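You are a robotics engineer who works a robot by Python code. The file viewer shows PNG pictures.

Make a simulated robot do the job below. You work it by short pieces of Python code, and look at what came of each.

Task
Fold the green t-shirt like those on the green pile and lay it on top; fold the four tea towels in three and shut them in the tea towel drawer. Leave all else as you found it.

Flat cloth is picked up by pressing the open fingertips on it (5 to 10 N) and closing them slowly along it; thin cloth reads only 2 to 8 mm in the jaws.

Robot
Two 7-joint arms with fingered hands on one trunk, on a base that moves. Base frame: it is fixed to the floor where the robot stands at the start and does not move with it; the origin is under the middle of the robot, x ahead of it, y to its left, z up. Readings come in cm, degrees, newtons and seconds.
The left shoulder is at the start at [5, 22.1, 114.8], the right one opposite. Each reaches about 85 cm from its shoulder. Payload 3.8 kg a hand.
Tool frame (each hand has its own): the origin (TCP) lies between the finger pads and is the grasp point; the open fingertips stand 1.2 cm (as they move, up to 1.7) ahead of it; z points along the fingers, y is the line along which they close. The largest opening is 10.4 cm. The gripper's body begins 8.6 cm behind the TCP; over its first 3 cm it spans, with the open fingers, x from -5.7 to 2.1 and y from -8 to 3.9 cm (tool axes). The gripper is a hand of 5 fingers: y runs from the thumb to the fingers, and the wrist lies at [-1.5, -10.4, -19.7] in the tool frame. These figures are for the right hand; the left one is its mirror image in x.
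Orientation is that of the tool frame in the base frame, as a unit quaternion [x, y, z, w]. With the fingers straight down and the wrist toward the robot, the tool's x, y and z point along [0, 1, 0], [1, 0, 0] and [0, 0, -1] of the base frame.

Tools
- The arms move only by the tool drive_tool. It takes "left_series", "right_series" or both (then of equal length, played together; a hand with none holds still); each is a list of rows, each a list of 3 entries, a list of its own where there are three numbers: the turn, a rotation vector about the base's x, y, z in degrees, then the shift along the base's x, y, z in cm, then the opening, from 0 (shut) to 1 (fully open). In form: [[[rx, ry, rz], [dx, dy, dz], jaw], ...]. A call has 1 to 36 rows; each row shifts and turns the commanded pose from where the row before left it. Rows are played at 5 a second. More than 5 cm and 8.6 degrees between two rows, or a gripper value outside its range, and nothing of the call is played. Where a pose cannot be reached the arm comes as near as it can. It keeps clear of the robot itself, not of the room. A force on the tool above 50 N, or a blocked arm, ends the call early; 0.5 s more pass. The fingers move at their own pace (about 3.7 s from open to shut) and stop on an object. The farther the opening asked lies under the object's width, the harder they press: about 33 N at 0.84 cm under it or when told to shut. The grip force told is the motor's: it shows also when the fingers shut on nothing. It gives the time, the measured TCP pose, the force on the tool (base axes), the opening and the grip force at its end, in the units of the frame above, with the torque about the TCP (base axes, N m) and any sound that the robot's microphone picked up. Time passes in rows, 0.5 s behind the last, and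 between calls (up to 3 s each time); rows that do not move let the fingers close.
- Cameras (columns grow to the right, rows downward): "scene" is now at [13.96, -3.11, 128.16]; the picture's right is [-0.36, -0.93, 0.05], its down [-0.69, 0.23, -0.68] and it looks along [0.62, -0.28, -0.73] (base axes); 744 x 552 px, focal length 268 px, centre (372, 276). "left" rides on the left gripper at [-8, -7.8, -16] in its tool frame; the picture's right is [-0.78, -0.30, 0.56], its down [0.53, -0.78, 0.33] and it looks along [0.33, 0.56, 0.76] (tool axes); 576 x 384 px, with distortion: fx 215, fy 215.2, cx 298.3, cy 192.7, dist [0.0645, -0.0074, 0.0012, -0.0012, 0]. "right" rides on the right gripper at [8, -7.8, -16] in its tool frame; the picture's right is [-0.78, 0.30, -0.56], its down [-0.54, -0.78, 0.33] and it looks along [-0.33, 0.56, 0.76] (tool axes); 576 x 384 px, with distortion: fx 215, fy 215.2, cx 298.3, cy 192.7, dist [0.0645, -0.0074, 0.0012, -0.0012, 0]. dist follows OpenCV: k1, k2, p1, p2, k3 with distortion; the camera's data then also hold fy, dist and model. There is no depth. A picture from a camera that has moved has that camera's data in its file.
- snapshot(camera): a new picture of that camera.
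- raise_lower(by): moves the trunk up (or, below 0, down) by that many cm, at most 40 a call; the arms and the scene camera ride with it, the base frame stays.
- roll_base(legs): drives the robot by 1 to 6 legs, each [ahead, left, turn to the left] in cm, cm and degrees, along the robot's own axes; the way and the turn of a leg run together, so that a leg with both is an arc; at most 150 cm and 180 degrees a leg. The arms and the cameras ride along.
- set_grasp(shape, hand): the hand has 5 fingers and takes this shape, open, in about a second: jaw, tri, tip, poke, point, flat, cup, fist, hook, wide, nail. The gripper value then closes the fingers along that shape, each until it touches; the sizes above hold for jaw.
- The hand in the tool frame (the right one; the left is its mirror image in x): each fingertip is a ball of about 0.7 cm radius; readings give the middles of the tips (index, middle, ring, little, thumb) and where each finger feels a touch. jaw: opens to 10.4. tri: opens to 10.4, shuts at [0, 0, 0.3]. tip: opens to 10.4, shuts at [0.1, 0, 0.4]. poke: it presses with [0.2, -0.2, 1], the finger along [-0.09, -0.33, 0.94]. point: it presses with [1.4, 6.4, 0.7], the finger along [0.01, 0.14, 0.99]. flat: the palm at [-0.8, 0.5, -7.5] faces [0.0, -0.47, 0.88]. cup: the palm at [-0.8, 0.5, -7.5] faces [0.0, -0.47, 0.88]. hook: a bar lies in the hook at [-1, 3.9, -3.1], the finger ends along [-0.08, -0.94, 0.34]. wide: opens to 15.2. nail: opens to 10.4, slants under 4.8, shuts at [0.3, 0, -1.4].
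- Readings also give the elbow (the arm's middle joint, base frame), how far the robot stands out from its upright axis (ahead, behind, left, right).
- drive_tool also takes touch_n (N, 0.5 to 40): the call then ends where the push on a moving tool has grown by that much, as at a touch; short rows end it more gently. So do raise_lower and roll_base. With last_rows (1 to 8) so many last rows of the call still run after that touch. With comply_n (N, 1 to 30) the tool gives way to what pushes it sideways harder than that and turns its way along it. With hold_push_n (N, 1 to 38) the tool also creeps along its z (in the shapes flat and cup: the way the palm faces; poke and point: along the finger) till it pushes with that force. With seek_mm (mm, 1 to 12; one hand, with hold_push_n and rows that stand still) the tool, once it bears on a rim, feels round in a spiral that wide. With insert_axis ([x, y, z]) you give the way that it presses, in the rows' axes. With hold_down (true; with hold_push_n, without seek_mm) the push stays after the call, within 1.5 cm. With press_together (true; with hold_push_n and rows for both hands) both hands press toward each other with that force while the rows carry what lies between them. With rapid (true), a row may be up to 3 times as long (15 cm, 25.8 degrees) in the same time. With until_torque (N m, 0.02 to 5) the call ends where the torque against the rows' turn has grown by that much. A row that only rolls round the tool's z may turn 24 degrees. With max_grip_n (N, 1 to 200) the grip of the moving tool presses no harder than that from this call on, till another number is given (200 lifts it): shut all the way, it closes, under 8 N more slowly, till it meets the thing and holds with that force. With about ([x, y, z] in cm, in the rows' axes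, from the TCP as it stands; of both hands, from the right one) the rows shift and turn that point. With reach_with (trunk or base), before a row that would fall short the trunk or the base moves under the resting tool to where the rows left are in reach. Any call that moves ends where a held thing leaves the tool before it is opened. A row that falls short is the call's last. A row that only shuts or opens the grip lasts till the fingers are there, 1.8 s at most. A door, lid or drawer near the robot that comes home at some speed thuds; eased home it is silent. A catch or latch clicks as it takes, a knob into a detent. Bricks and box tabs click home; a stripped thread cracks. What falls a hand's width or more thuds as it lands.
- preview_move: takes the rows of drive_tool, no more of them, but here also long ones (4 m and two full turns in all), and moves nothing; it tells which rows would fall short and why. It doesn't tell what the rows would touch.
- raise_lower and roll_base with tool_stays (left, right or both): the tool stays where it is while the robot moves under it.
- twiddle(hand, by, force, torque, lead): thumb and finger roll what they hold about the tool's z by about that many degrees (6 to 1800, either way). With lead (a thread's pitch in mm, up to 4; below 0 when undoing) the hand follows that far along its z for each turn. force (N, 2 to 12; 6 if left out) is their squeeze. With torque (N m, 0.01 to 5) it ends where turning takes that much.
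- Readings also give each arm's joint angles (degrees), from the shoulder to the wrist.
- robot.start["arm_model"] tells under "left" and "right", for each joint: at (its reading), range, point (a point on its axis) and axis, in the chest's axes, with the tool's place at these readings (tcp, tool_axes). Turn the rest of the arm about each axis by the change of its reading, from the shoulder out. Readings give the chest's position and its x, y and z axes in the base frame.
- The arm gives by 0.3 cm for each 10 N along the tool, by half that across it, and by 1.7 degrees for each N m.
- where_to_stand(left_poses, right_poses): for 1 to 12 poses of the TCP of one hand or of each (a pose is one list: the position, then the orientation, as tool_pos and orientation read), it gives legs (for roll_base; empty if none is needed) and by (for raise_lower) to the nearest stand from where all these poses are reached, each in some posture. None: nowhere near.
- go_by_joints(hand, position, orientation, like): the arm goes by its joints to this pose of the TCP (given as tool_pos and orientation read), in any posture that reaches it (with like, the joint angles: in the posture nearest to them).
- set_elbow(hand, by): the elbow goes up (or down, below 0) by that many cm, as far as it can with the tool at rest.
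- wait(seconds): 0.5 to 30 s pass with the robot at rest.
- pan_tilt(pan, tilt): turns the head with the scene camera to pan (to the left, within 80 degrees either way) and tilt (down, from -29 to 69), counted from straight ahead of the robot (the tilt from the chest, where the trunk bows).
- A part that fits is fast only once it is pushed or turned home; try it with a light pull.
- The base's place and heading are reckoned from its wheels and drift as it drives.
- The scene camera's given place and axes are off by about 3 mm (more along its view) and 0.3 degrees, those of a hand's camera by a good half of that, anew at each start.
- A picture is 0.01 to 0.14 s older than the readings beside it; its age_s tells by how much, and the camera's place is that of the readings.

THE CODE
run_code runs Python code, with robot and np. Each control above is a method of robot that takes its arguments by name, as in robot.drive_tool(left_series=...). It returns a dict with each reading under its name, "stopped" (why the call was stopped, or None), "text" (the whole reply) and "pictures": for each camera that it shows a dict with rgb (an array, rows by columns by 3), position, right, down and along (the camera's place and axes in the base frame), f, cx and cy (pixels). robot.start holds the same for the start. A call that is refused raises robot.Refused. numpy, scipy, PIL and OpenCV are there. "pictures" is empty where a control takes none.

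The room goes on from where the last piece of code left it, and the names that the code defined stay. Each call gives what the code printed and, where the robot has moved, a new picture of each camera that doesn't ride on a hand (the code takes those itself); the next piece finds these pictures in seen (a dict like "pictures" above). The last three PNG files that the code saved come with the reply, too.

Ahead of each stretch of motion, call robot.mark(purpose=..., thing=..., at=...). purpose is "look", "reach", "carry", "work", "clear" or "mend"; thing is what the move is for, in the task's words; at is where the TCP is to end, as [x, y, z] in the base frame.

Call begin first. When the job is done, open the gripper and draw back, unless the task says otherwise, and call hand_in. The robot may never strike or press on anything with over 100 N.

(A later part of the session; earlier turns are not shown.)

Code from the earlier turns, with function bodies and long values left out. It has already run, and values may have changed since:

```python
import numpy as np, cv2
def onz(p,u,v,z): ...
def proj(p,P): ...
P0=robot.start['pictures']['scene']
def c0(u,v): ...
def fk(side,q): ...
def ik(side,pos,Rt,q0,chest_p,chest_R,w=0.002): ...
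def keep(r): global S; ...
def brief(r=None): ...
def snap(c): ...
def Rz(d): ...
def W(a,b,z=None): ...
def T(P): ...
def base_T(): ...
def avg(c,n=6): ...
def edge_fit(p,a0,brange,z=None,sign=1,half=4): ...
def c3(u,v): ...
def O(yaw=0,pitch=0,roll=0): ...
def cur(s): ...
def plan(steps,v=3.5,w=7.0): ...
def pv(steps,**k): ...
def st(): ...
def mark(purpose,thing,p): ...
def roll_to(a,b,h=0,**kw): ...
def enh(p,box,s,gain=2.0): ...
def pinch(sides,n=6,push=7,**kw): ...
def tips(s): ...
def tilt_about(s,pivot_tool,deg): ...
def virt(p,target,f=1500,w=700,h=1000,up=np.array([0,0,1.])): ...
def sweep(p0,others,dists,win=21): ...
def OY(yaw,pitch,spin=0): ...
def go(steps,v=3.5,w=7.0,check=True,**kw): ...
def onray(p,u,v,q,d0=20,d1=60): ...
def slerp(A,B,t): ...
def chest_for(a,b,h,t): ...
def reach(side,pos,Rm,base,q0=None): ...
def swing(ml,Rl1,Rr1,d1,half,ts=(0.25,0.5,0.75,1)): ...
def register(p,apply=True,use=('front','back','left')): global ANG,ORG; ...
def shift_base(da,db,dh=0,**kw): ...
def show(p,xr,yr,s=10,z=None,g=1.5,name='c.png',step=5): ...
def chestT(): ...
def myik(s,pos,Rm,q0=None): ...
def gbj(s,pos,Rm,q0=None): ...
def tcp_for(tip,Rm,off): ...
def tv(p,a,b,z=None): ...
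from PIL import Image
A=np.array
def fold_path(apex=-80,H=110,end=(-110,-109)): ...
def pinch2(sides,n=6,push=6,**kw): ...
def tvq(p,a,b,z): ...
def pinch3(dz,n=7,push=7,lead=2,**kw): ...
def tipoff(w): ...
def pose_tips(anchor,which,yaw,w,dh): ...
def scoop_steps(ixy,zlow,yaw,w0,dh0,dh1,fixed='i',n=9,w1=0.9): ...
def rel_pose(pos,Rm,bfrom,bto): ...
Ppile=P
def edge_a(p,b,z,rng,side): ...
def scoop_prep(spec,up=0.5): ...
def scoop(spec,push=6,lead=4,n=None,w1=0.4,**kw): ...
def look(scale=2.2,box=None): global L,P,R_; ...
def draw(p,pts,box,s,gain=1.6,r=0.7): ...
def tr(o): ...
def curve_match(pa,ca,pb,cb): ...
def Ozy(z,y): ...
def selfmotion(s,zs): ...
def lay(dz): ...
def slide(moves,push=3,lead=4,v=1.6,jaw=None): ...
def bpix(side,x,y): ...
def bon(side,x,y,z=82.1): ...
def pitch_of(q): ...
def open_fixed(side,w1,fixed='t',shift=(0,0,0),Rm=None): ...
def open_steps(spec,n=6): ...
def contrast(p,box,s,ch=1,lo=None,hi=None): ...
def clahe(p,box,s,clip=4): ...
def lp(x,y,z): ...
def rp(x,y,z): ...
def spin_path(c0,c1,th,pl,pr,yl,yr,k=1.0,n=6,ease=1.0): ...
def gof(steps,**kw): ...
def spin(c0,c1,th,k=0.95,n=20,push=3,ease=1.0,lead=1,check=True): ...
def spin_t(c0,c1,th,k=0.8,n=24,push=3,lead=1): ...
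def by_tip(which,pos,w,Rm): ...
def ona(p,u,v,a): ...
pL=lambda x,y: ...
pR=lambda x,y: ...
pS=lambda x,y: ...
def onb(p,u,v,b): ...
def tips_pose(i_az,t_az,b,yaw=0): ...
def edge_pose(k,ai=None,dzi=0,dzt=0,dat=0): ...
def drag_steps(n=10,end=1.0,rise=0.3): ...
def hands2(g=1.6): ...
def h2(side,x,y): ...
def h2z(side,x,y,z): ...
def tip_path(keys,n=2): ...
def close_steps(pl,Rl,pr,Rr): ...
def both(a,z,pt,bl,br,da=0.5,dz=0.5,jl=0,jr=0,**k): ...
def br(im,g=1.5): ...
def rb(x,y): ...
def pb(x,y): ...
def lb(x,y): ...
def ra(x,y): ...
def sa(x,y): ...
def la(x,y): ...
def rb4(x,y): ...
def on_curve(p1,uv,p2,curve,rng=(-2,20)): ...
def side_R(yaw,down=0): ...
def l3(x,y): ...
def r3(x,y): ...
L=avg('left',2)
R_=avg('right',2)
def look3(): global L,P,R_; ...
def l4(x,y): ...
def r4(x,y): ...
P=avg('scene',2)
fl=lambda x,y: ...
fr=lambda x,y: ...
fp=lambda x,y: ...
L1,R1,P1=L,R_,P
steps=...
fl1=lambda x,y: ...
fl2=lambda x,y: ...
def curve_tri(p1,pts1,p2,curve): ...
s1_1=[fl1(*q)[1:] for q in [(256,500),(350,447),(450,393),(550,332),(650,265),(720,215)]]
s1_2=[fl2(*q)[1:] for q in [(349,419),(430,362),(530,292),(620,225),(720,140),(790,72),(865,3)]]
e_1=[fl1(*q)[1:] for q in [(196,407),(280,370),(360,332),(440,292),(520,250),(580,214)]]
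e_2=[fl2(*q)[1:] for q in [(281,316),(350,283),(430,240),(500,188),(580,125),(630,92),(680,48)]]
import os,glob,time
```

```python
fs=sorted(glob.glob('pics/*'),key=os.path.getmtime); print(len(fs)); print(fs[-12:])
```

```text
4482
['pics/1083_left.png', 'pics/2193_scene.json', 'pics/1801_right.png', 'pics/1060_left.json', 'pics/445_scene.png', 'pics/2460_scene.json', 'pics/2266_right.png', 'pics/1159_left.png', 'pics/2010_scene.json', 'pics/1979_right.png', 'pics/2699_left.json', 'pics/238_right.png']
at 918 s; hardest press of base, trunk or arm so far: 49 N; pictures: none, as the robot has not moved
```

```python
import json,re
num=lambda f:int(re.search(r'(\d+)_',f).group(1))
sc=sorted(glob.glob('pics/*_scene.png'),key=num)
print(num(sc[-1])); print(open(sc[-1].replace('.png','.json')).read()[:600])
sel=sc[-260::7]
W_=248;H_=184
sheet=Image.new('RGB',(W_*7,H_*((len(sel)+6)//7)))
from PIL import ImageDraw
for i,f in enumerate(sel):
    im=Image.open(f).resize((W_,H_)); ImageDraw.Draw(im).text((3,3),str(num(f)),fill=(255,0,0)); sheet.paste(im,((i%7)*W_,(i//7)*H_))
sheet.save('a.png')
```

```text
2811
{"position": [3.75, -37.17, 135.16], "right": [-0.066, -0.9978, -0.0001], "down": [-0.7215, 0.0478, -0.6907], "along": [0.6892, -0.0455, -0.7231], "f": 268.0, "cx": 372.0, "cy": 276.0, "age_s": 0.048}
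at 918 s; hardest press of base, trunk or arm so far: 49 N; pictures: a.png
```

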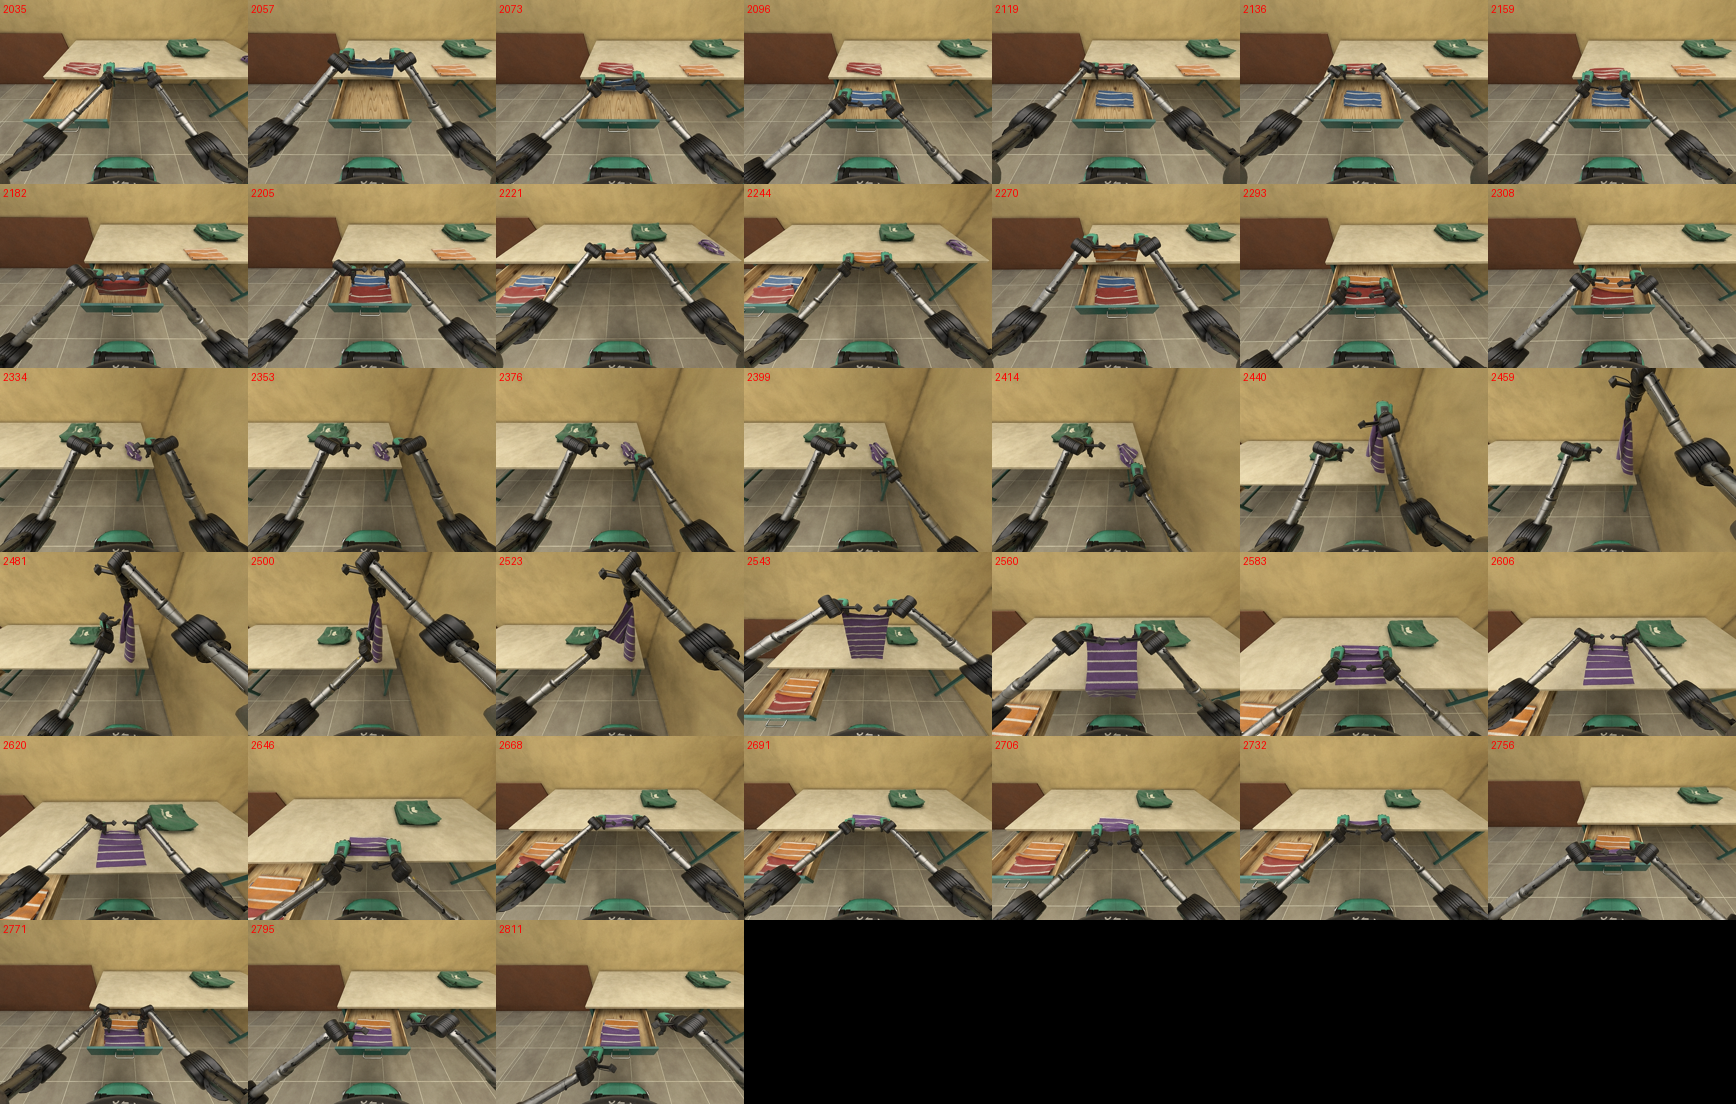

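```python
allf=sorted(glob.glob('pics/*.png'),key=num)
print([os.path.basename(f) for f in allf if 2300<=num(f)<=2325]); print([os.path.basename(f) for f in allf if 2730<=num(f)<=2762])
def ld(n,cam):
    f=f'pics/{n}_{cam}.png'; d=json.load(open(f.replace('.png','.json'))); d['rgb']=np.array(Image.open(f).convert('RGB')); return d
ls=[num(f) for f in allf if 2300<=num(f)<=2325 and 'left' in f]; rs=[num(f) for f in allf if 2300<=num(f)<=2325 and 'right' in f]
a=ld(ls[-1],'left'); b=ld(rs[-1],'right')
Image.fromarray(np.concatenate([enh(a,(200,20,576,340),2.3,1.2),enh(b,(0,20,376,340),2.3,1.2)],1)).save('a.png')
Image.fromarray(np.concatenate([enh(ld(2543,'scene'),(0,340,220,520),4,1.2),enh(ld(2706,'scene'),(0,290,220,470),4,1.2)],1)).save('b.png')
```

```text
['2300_left.png', '2301_left.png', '2302_right.png', '2303_right.png', '2304_right.png', '2305_scene.png', '2306_scene.png', '2307_scene.png', '2308_scene.png', '2310_scene.png', '2313_left.png', '2314_left.png', '2315_left.png', '2316_right.png', '2317_right.png', '2318_right.png', '2319_scene.png', '2320_scene.png', '2321_scene.png', '2322_scene.png']
['2730_right.png', '2731_scene.png', '2732_scene.png', '2733_scene.png', '2734_scene.png', '2738_left.png', '2739_left.png', '2740_left.png', '2741_right.png', '2742_right.png', '2743_right.png', '2744_scene.png', '2745_scene.png', '2746_scene.png', '2747_scene.png', '2750_left.png', '2751_left.png', '2752_left.png', '2753_right.png', '2754_right.png', '2755_right.png', '2756_scene.png', '2757_scene.png', '2758_scene.png', '2759_scene.png', '2762_left.png']
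at 918 s; hardest press of base, trunk or arm so far: 49 N; pictures: a.png, b.png
```

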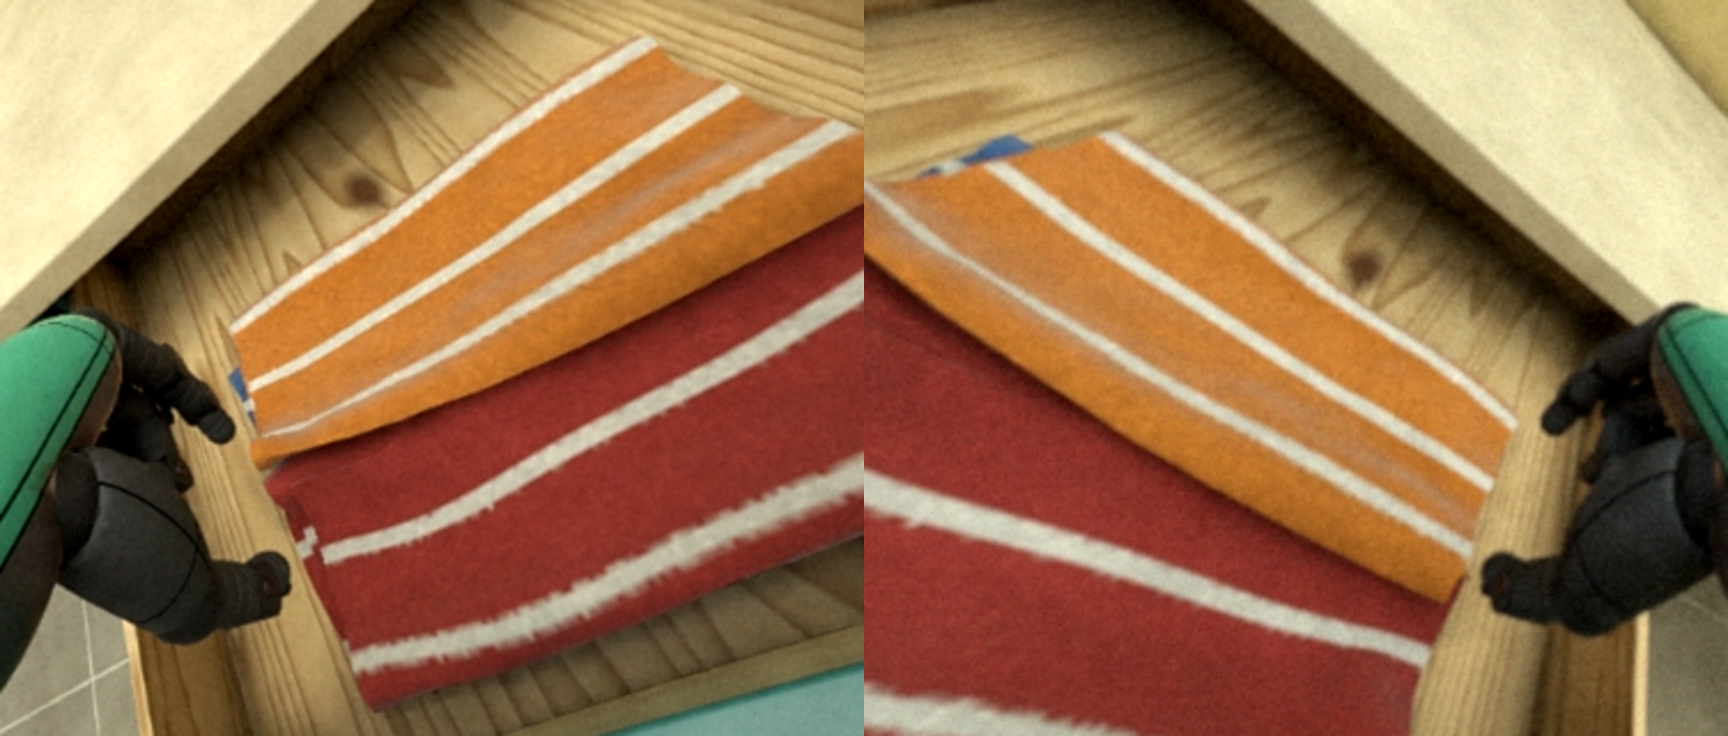

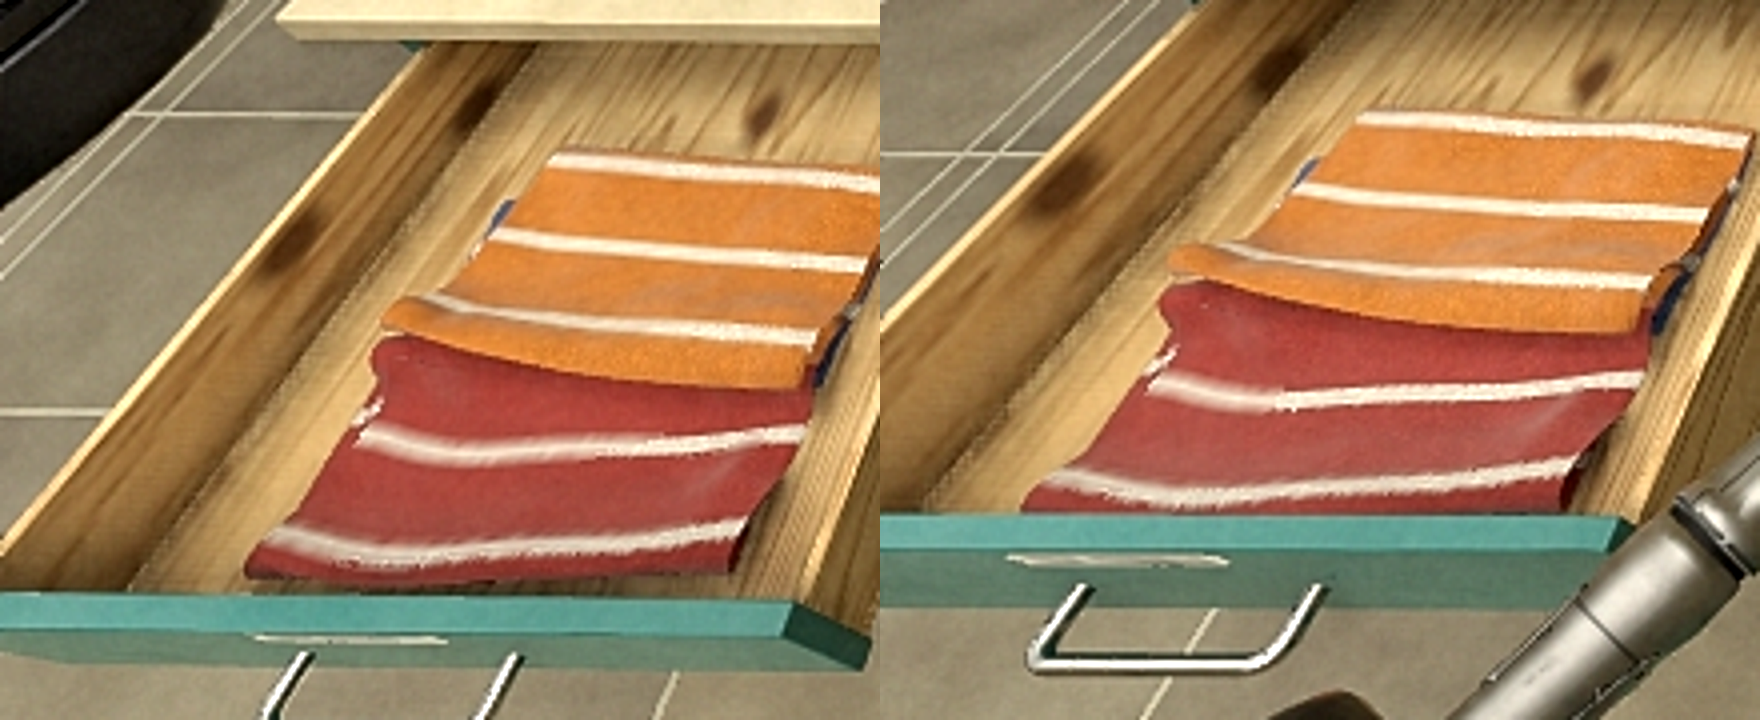

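```python
mark('work','tea towel drawer',(2,-19.5,72))
steps=[dict(l=(A([-30,-19.5,74]),OY(0,18),0),v=1.0),dict(l=(A([-22,-19.5,73]),OY(0,36),0),v=1.0),dict(l=(A([-15,-19.5,72.5]),OY(0,50),0),v=1.0)]
r=go(steps,touch_n=15); st(); print(r['text'][-600:]); look(1.5); hands2(1.2)
```

```text
t 928.4 stopped: None base [-68.2 -30.5   0.4] chest [-69.1 -30.9 121.9] pitch 4.2 trunk [-29.0, 16.6]
  left [-15.  -19.5  72.5] y [0.64 0.   0.77] z [ 0.77  0.   -0.64] F [-3.   1.   0.1] w 0.0 g 3.3 q [15, 22, -54, 72, -89, -47, 125] elb [-58.  -0.  94.]
  right [-27.1 -52.   93. ] y [ 1.   -0.    0.09] z [ 0.09 -0.   -1.  ] F [-1.   1.2 -0.6] w 6.27 g 0.0 q [2, 44, -12, 139, 20, -82, 39] elb [-63. -73. 100.]
   left_touch [[-0.43, 0.0, 0.68], None, None, None, None]
   left joints allow a turn about the tool's z of [310.0, -110.0]
   hardest press of base, trunk or arm so far 49 N
   stops so far 2, the hardest at 83 N
.51, -0.69, -5.57], [-3.57, -0.75, -6.07], [0.02, -3.87, 0.29]]
right_joint angles: [1.5, 44.5, -12.4, 138.6, 19.6, -81.9, 39.4]
right_elbow: [-5.61, -78.81, 100.2]
left joints allow a turn about the tool's z of: [310.0, -110.0]
trunk travel left (down, up): [-29.0, 16.6]
robot x, y, heading: [-7.74, -35.97, -3.6]
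stands out: [55.0, 33.0, 39.0, 50.0]
chest position: [-8.6, -36.35, 121.92]
chest axes: [[0.9951, -0.0667, -0.0737], [0.0668, 0.9978, -0.0001], [0.0735, -0.0049, 0.9973]]
head pan, tilt: [0.1, 42.1]
hardest press of base, trunk or arm so far: 49 N
stops so far: 2, the hardest at 83 N
at 928 s; hardest press of base, trunk or arm so far: 49 N; pictures: scene, b.png
```

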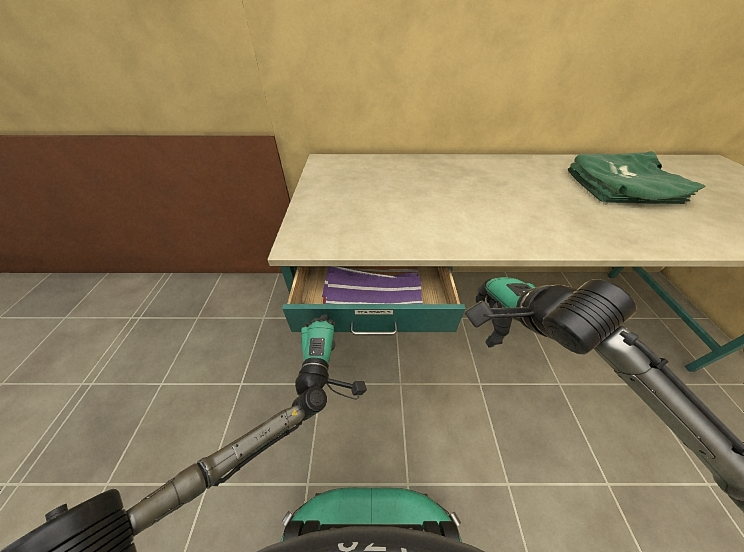

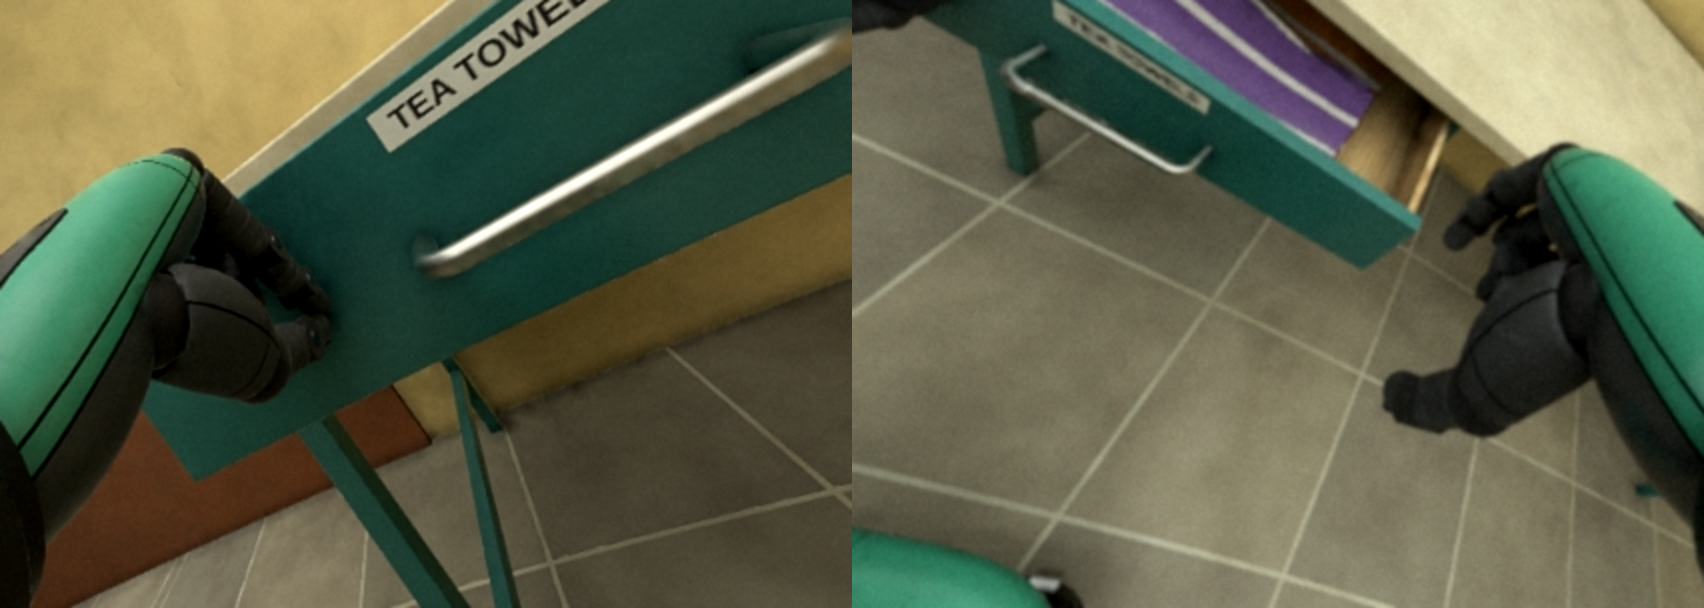

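```python
r=shift_base(13.5,0,touch_n=10); st()
p,_=cur('left'); print(p)
if not r['stopped']:
    steps=[dict(l=(A([0.5,p[1],72.2]),OY(0,55),0),v=0.7),dict(l=(A([3.5,p[1],72.0]),OY(0,56),0),v=0.25)]
    r=go(steps,touch_n=8); st(); print(r['text'][:400])
look(1.5); hands2(1.2)
```

```text
t 933.5 stopped: None base [-54.9 -31.3   0.3] chest [-55.3 -31.  121.9] pitch 4.3 trunk [-29.0, 16.6]
  left [ -1.3 -19.5  72.5] y [0.64 0.   0.77] z [ 0.77  0.   -0.64] F [-2.6  0.8  0.2] w 0.42 g 3.1 q [15, 22, -54, 72, -89, -47, 125] elb [-45.  -0.  94.]
  right [-13.4 -52.1  92.9] y [ 1.   -0.    0.09] z [ 0.09 -0.   -1.  ] F [-1.1  0.9 -0.4] w 6.27 g 0.0 q [2, 44, -12, 139, 20, -82, 39] elb [-49. -73. 100.]
   left_touch [[-0.58, 0.13, 0.83], None, None, None, None]
   hardest press of base, trunk or arm so far 49 N
   stops so far 2, the hardest at 83 N
[ -1.34469677 -19.54965906  72.5       ]
STOPPED stopped in row 12 (left hand): the force on the tool changed by as much as was asked; the commanded pose now lies on the row's line, as far along as the tool got
t 936.5 stopped: stopped in row 12 (left hand): the force on the tool changed by as much as was asked; the commanded pose now lies on the row's line, as far along as the tool got base [-54.9 -31.3   0.3] chest [-55.5 -31.  121.9] pitch 4.2 trunk [-29.0, 16.6]
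  left [  2.2 -19.6  72.2] y [0.57 0.   0.82] z [ 0.82 -0.01 -0.57] F [-4.   0.6 -0.3] w 0.41 g 2.8 q [22, 17, -58, 57, -98, -51, 138] elb [-41.  -3.  95.]
  right [-13.5 -52.1  93. ] y [ 1.   -0.    0.09] z [ 0.09 -0.   -1.  ] F [-1.3  1.2 -0.4] w 6.27 g 0.0 q [2, 44, -12, 139, 20, -82, 39] elb [-49. -73. 100.]
   left_touch [[-0.5, 0.06, 0.88], None, None, None, None]
   left joints allow a turn about the tool's z of [300.0, -110.0]
   heard thud
   hardest press of base, trunk or arm so far 49 N
   stops so far 2, the hardest at 83 N
   stopped in row 12 (left hand) the force on the tool changed by as much as was asked; the commanded pose now lies on the row's line, as far along as the tool got
time_s: 936.5
left_tool_pos: [63.31, -30.03, 72.17]
left_orientation: [0.648, 0.603, 0.316, 0.342]
left_contact_force: [-3.9, 0.9, -0.3]
left_ft_torque: [0.0, -0.09, -0.1]
left_width: 0.41
left_grip_force: 2.8
left_shape: tip
left_fingertips: [[-0.4, 0.24, 0.36], [0.83, -0.4, -5.33], [2.56, -0.73, -6.09], [3.69, -0.67, -6.52], [0.26, -0.77, 0.21]]
left_touch: [[-0.5, 0.06, 0.88], -, -, -, -]
left_
at 937 s; hardest press of base, trunk or arm so far: 49 N; pictures: scene, b.png
```

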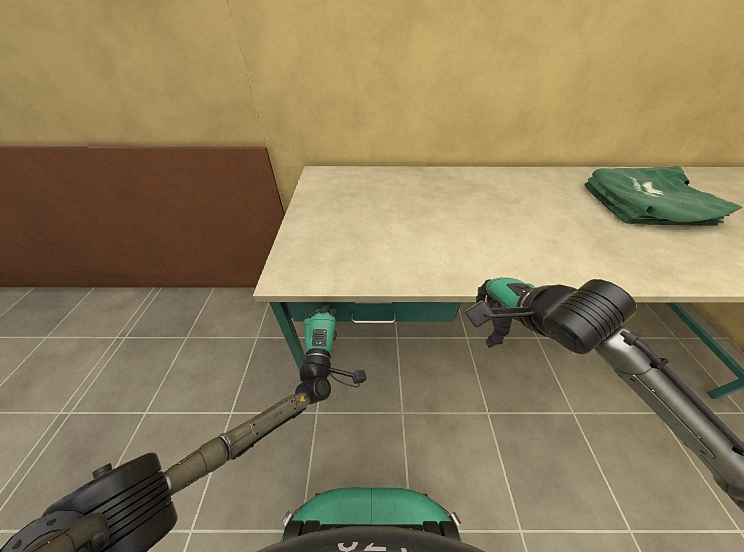

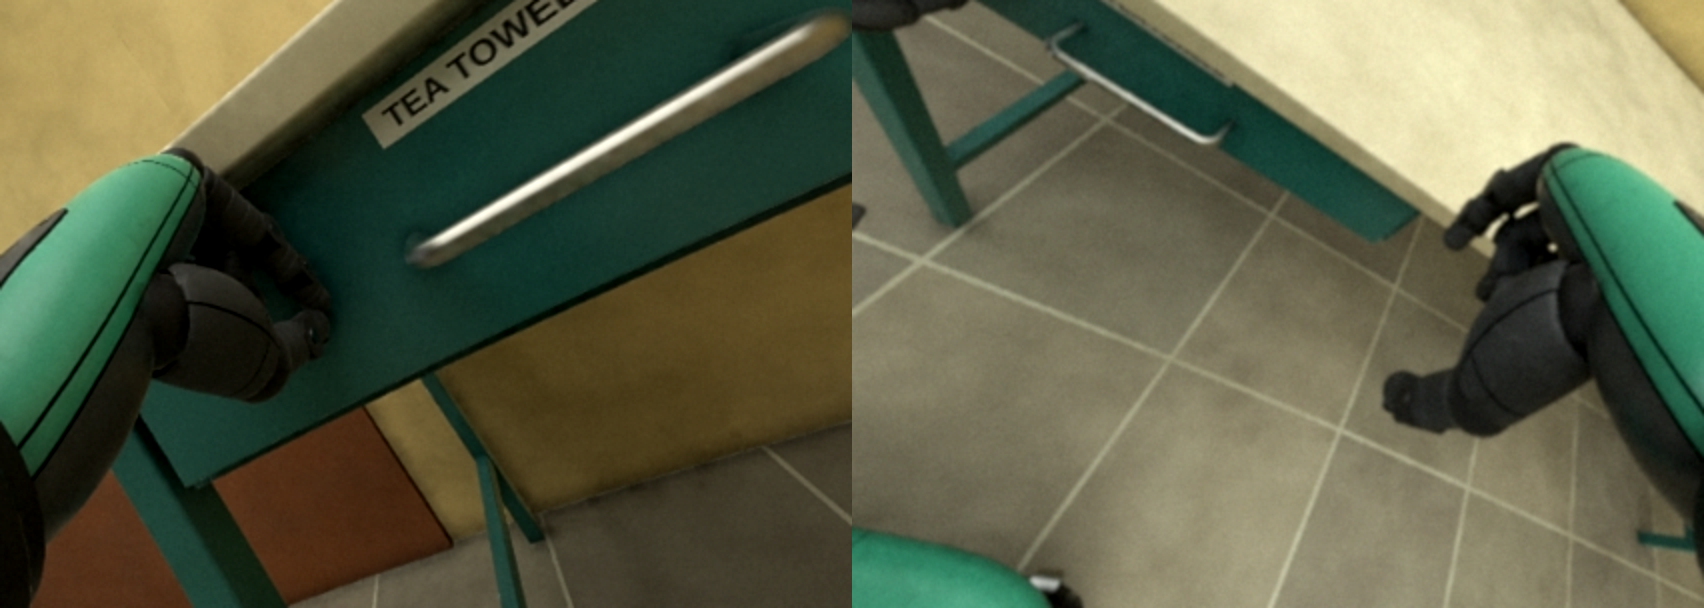

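```python
mark('clear','tea towel drawer',(-16,-17,80))
steps=[dict(l=(A([-5,-19.5,73]),OY(0,50),0.1),r=(A([-17,-52,93]),OY(0,5),0.7),v=2.5),dict(l=(A([-16,-17,80]),OY(0,30),0.8),r=(A([-23,-52,93]),OY(0,5),0.9),v=2.5)]
go(steps); st(); look(1.5); hands2(1.3)
Image.fromarray(enh(P,(560,140,744,260),6,1.2)).save('a.png')
Image.fromarray(enh(P,(240,270,500,380),5,1.4)).save('c.png')
```

```text
Traceback (most recent call last):
  File "code352", line 3, in <module>
    go(steps); st(); look(1.5); hands2(1.3)
    ~~^^^^^^^
  File "code33", line 10, in go
    if 'every row is in reach' not in t: raise RuntimeError(t[:700])
                                         ^^^^^^^^^^^^^^^^^^^^^^^^^^^
RuntimeError: right hand would fall short: row 3, 4, 5, 6, 7, 8, 9 (row 3: joint 4 at its end (1 is at the shoulder); short by 0.8 cm and 0.0 degrees; the last pose is in reach with the trunk moved by 10.0 cm; with reach_with the robot looks for a place from which the rows are in reach)
left fingertips at the last pose, as now bent (base frame): [[45.8, -26.5, 79.8], [42.5, -25.1, 84.3], [42.0, -23.4, 84.9], [41.8, -22.2, 85.3], [44.9, -25.9, 79.3]]
right fingertips at the last pose, as now bent (base frame): [[39.8, -60.8, 92.9], [35.1, -61.4, 97.6], [34.7, -63.0, 98.4], [34.4, -64.1, 99.0], [32.2, -60.3, 92.3]]
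at 937 s; hardest press of base, trunk or arm so far: 49 N; pictures: scene
```

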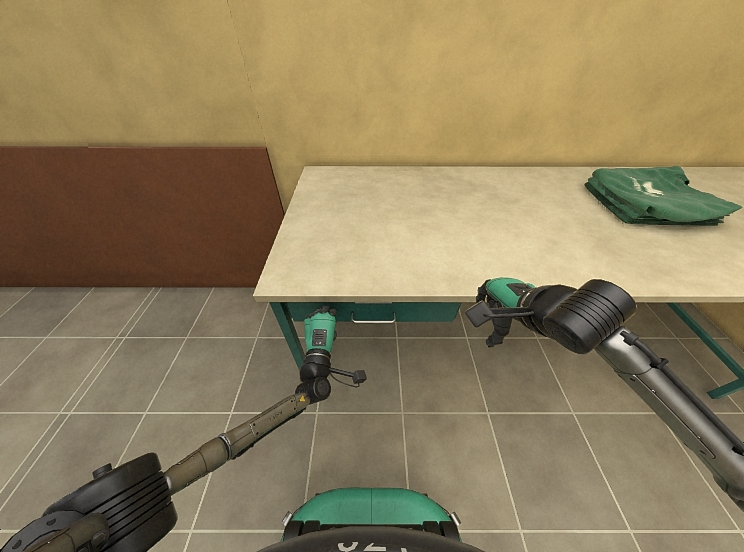

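```python
mark('clear','tea towel drawer',(-16,-17,80))
steps=[dict(l=(A([-5,-19.5,73]),OY(0,50),0.1),v=2.5),dict(l=(A([-16,-17,80]),OY(0,30),0.8),v=2.5)]
go(steps); st(); look(1.5); hands2(1.3)
Image.fromarray(enh(P,(560,140,744,260),6,1.2)).save('a.png')
Image.fromarray(enh(P,(240,270,500,380),5,1.4)).save('c.png')
```

```text
t 938.8 stopped: None base [-54.9 -31.3   0.3] chest [-55.4 -31.  121.9] pitch 4.2 trunk [-29.0, 16.6]
  left [-15.9 -16.9  79.9] y [0.86 0.   0.5 ] z [ 0.5   0.   -0.86] F [ 0.3  0.1 -0.4] w 8.6 g 0.1 q [-9, 44, -44, 123, -48, -54, 83] elb [-55.  10.  99.]
  right [-13.5 -52.1  93. ] y [ 1.   -0.    0.09] z [ 0.09 -0.   -1.  ] F [-1.   0.8 -0.3] w 6.27 g 0.1 q [2, 44, -12, 139, 20, -82, 39] elb [-49. -73. 100.]
   left joints allow a turn about the tool's z of [310.0, -80.0]
   hardest press of base, trunk or arm so far 49 N
   stops so far 2, the hardest at 83 N
at 939 s; hardest press of base, trunk or arm so far: 49 N; pictures: scene, b.png, a.png, c.png
```

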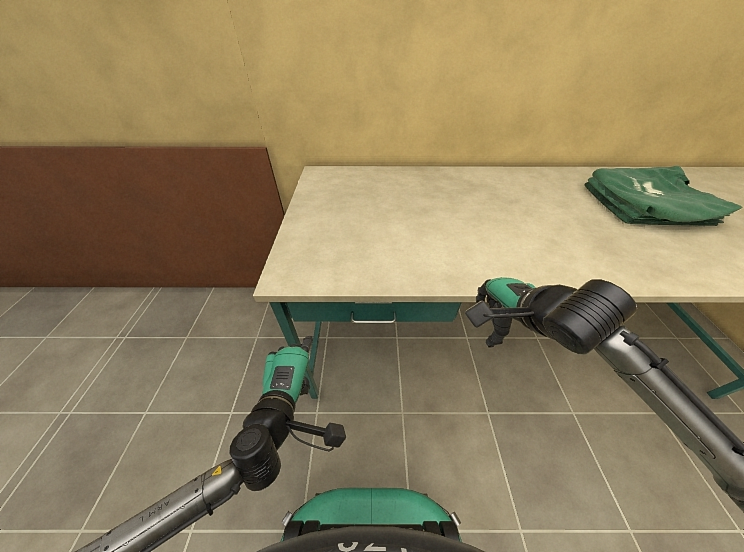

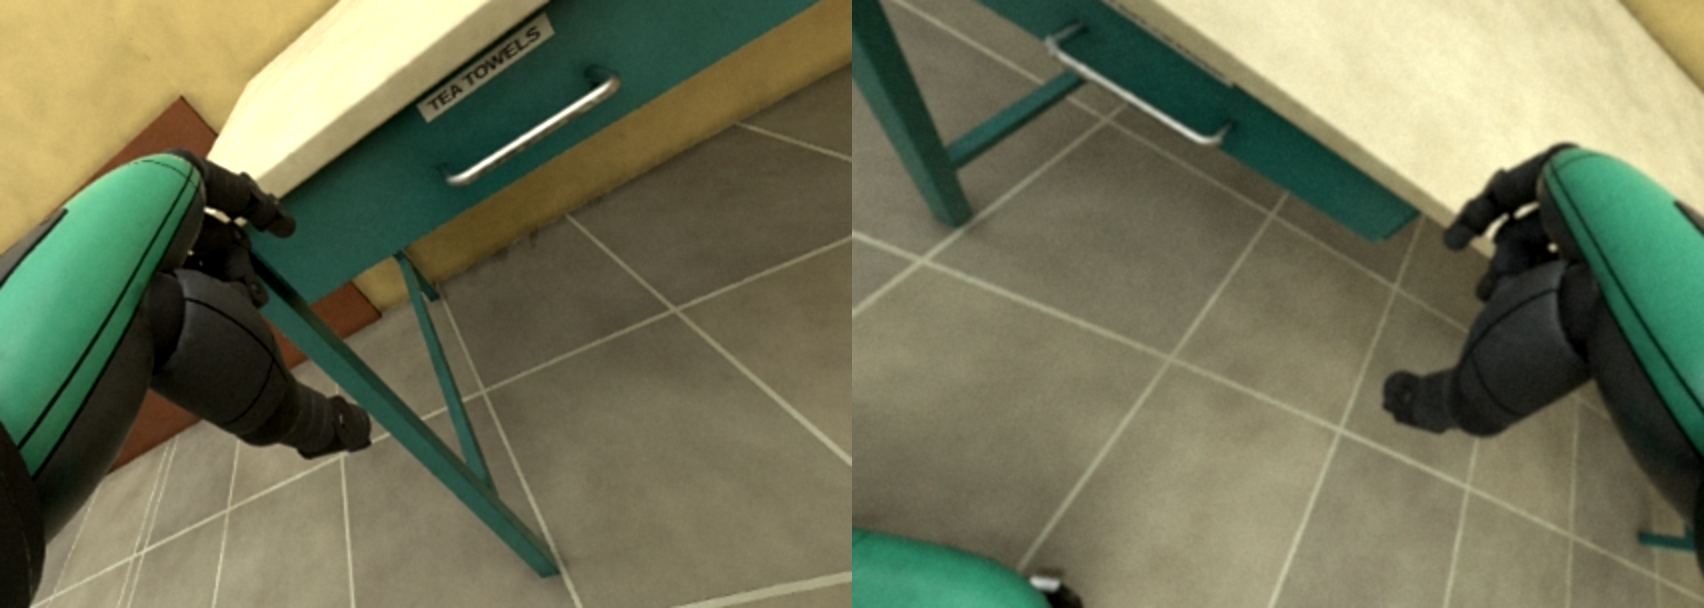

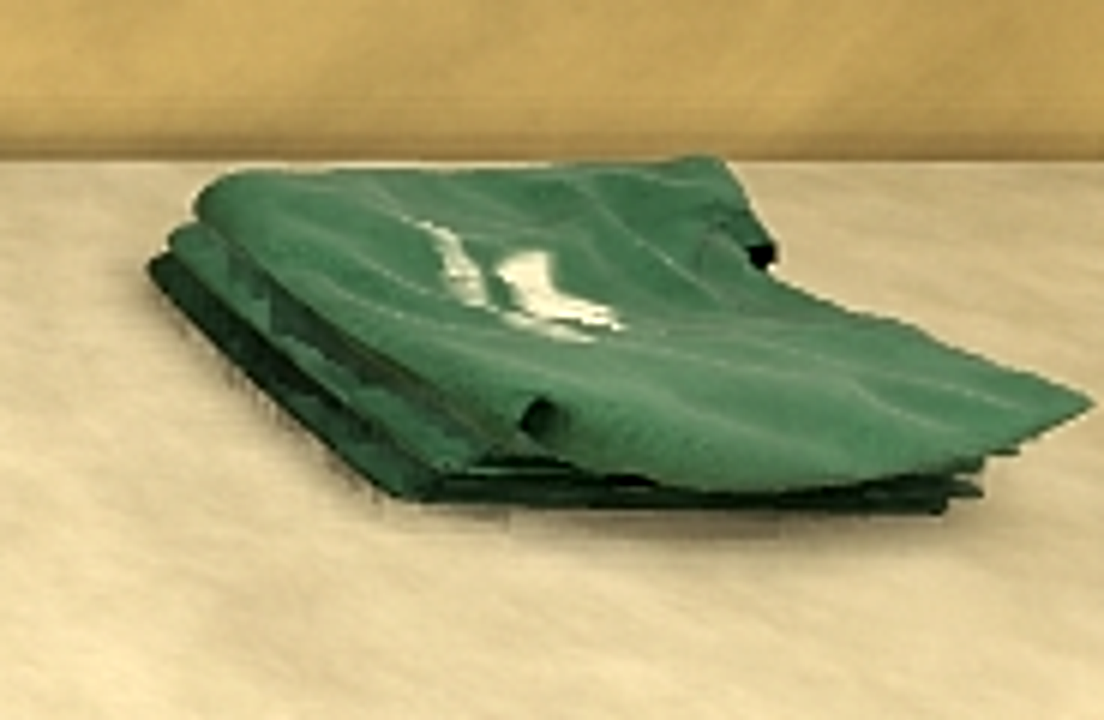

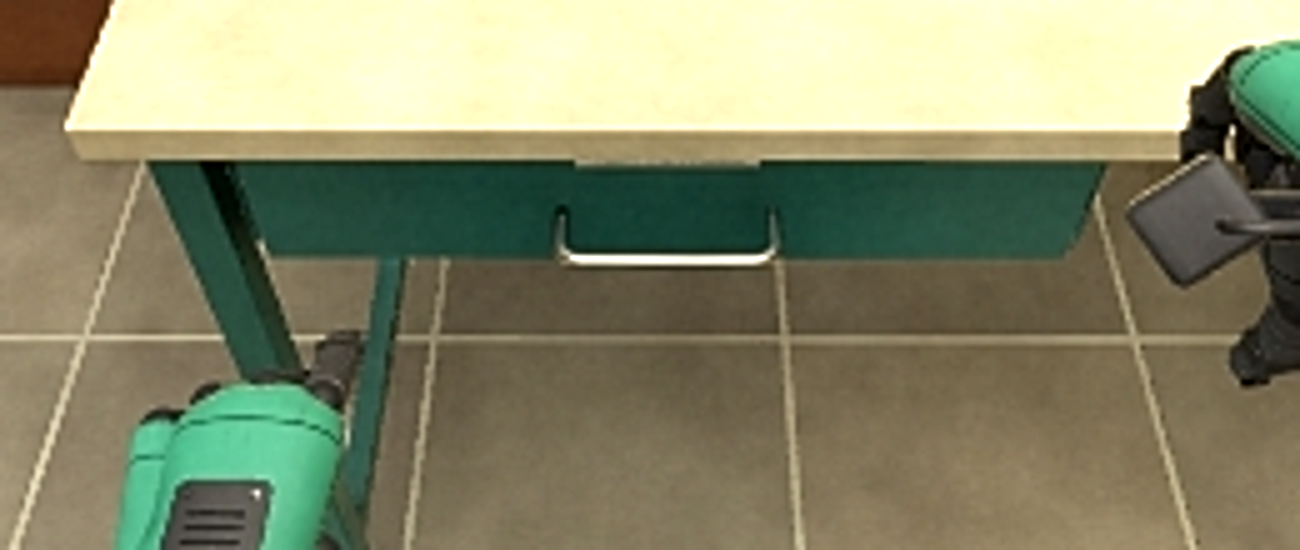

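```python
i0=show(P0,(-10,14),(-62,2),12,z=71.4,g=1.4,name=None); i1=show(P,(-10,14),(-62,2),12,z=71.4,g=1.4,name=None)
Image.fromarray(np.concatenate([i0,i1],0)).save('a.png')
j0=show(Ppile,(15,80),(-170,-100),8,z=87,g=1.3,name=None); j1=show(P,(15,80),(-170,-100),8,z=87,g=1.3,name=None); j2=show(ld(2308,'scene'),(15,80),(-170,-100),8,z=87,g=1.3,name=None)
Image.fromarray(np.concatenate([j0,j2,j1],1)).save('b.png')
Image.fromarray(np.concatenate([enh(P0,(0,0,744,552),1.2,1.1),enh(Ppile,(0,0,744,552),1.2,1.1)],1)).save('c.png')
```

```text
at 939 s; hardest press of base, trunk or arm so far: 49 N; pictures: a.png, b.png, c.png
```

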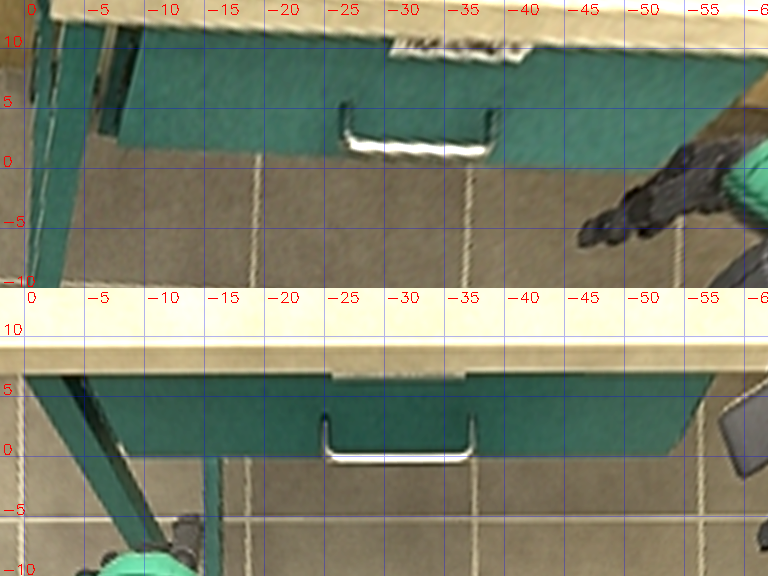

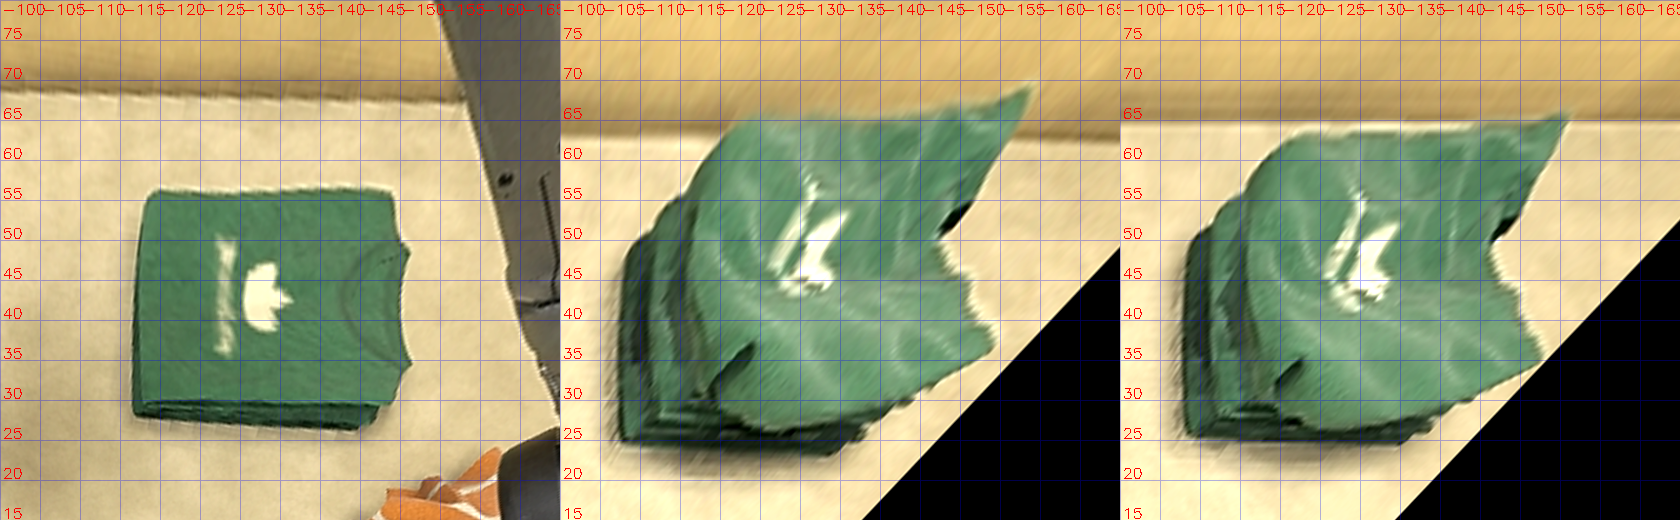

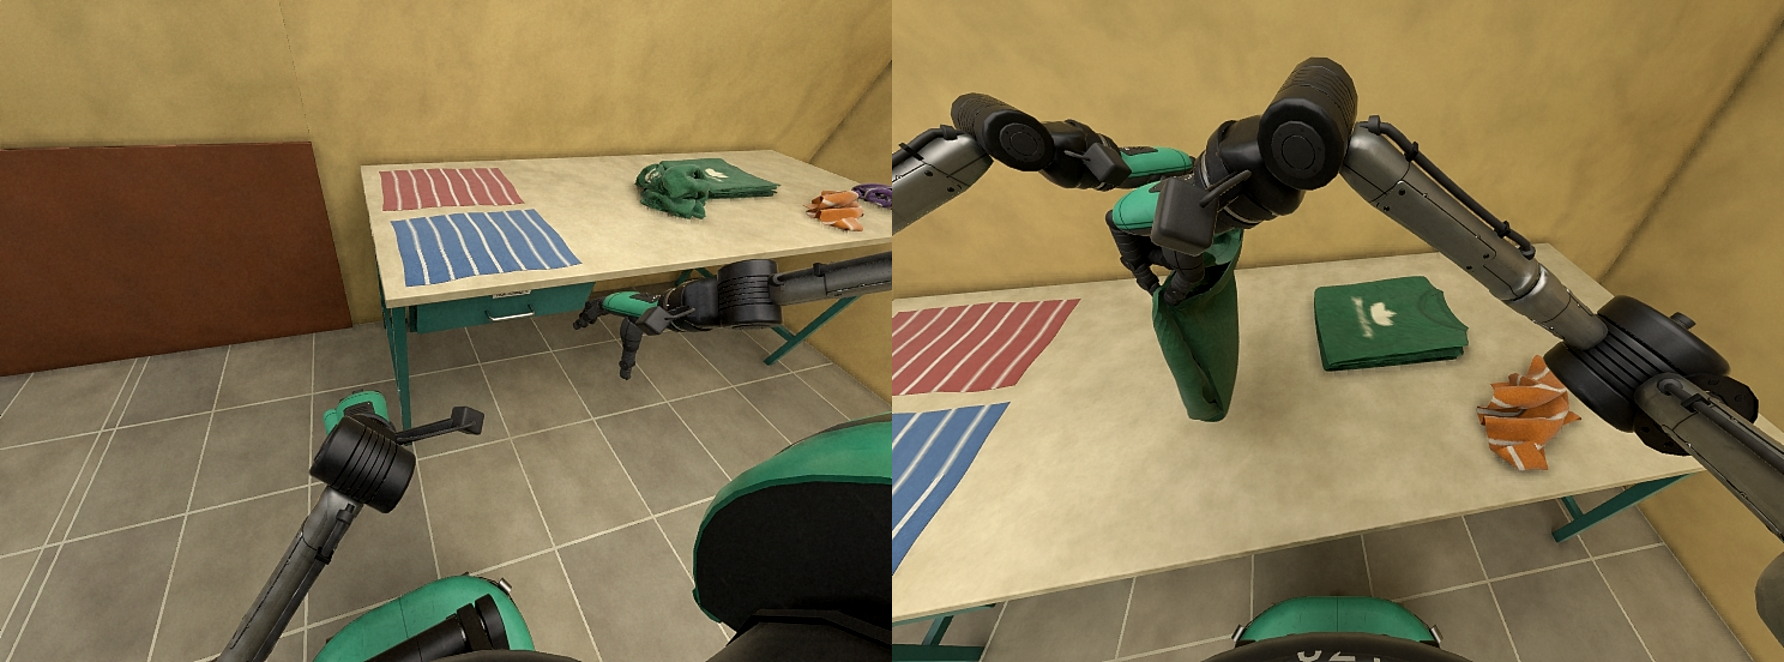

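```python
def crop_pile(n):
    p=ld(n,'scene'); u,v=np.ravel(proj(p,W(43,-126,88)))[:2]; u=int(u);v=int(v)
    return enh(p,(u-90,v-65,u+90,v+65),4.6,1.3)
scn=[num(f) for f in sc]
near=lambda n:min(scn,key=lambda k:abs(k-n))
Image.fromarray(np.concatenate([np.concatenate([crop_pile(near(2221)),crop_pile(near(2500))],1),np.concatenate([crop_pile(near(2620)),crop_pile(near(2646))],1)],0)).save('a.png')
```

```text
at 939 s; hardest press of base, trunk or arm so far: 49 N; pictures: a.png
```

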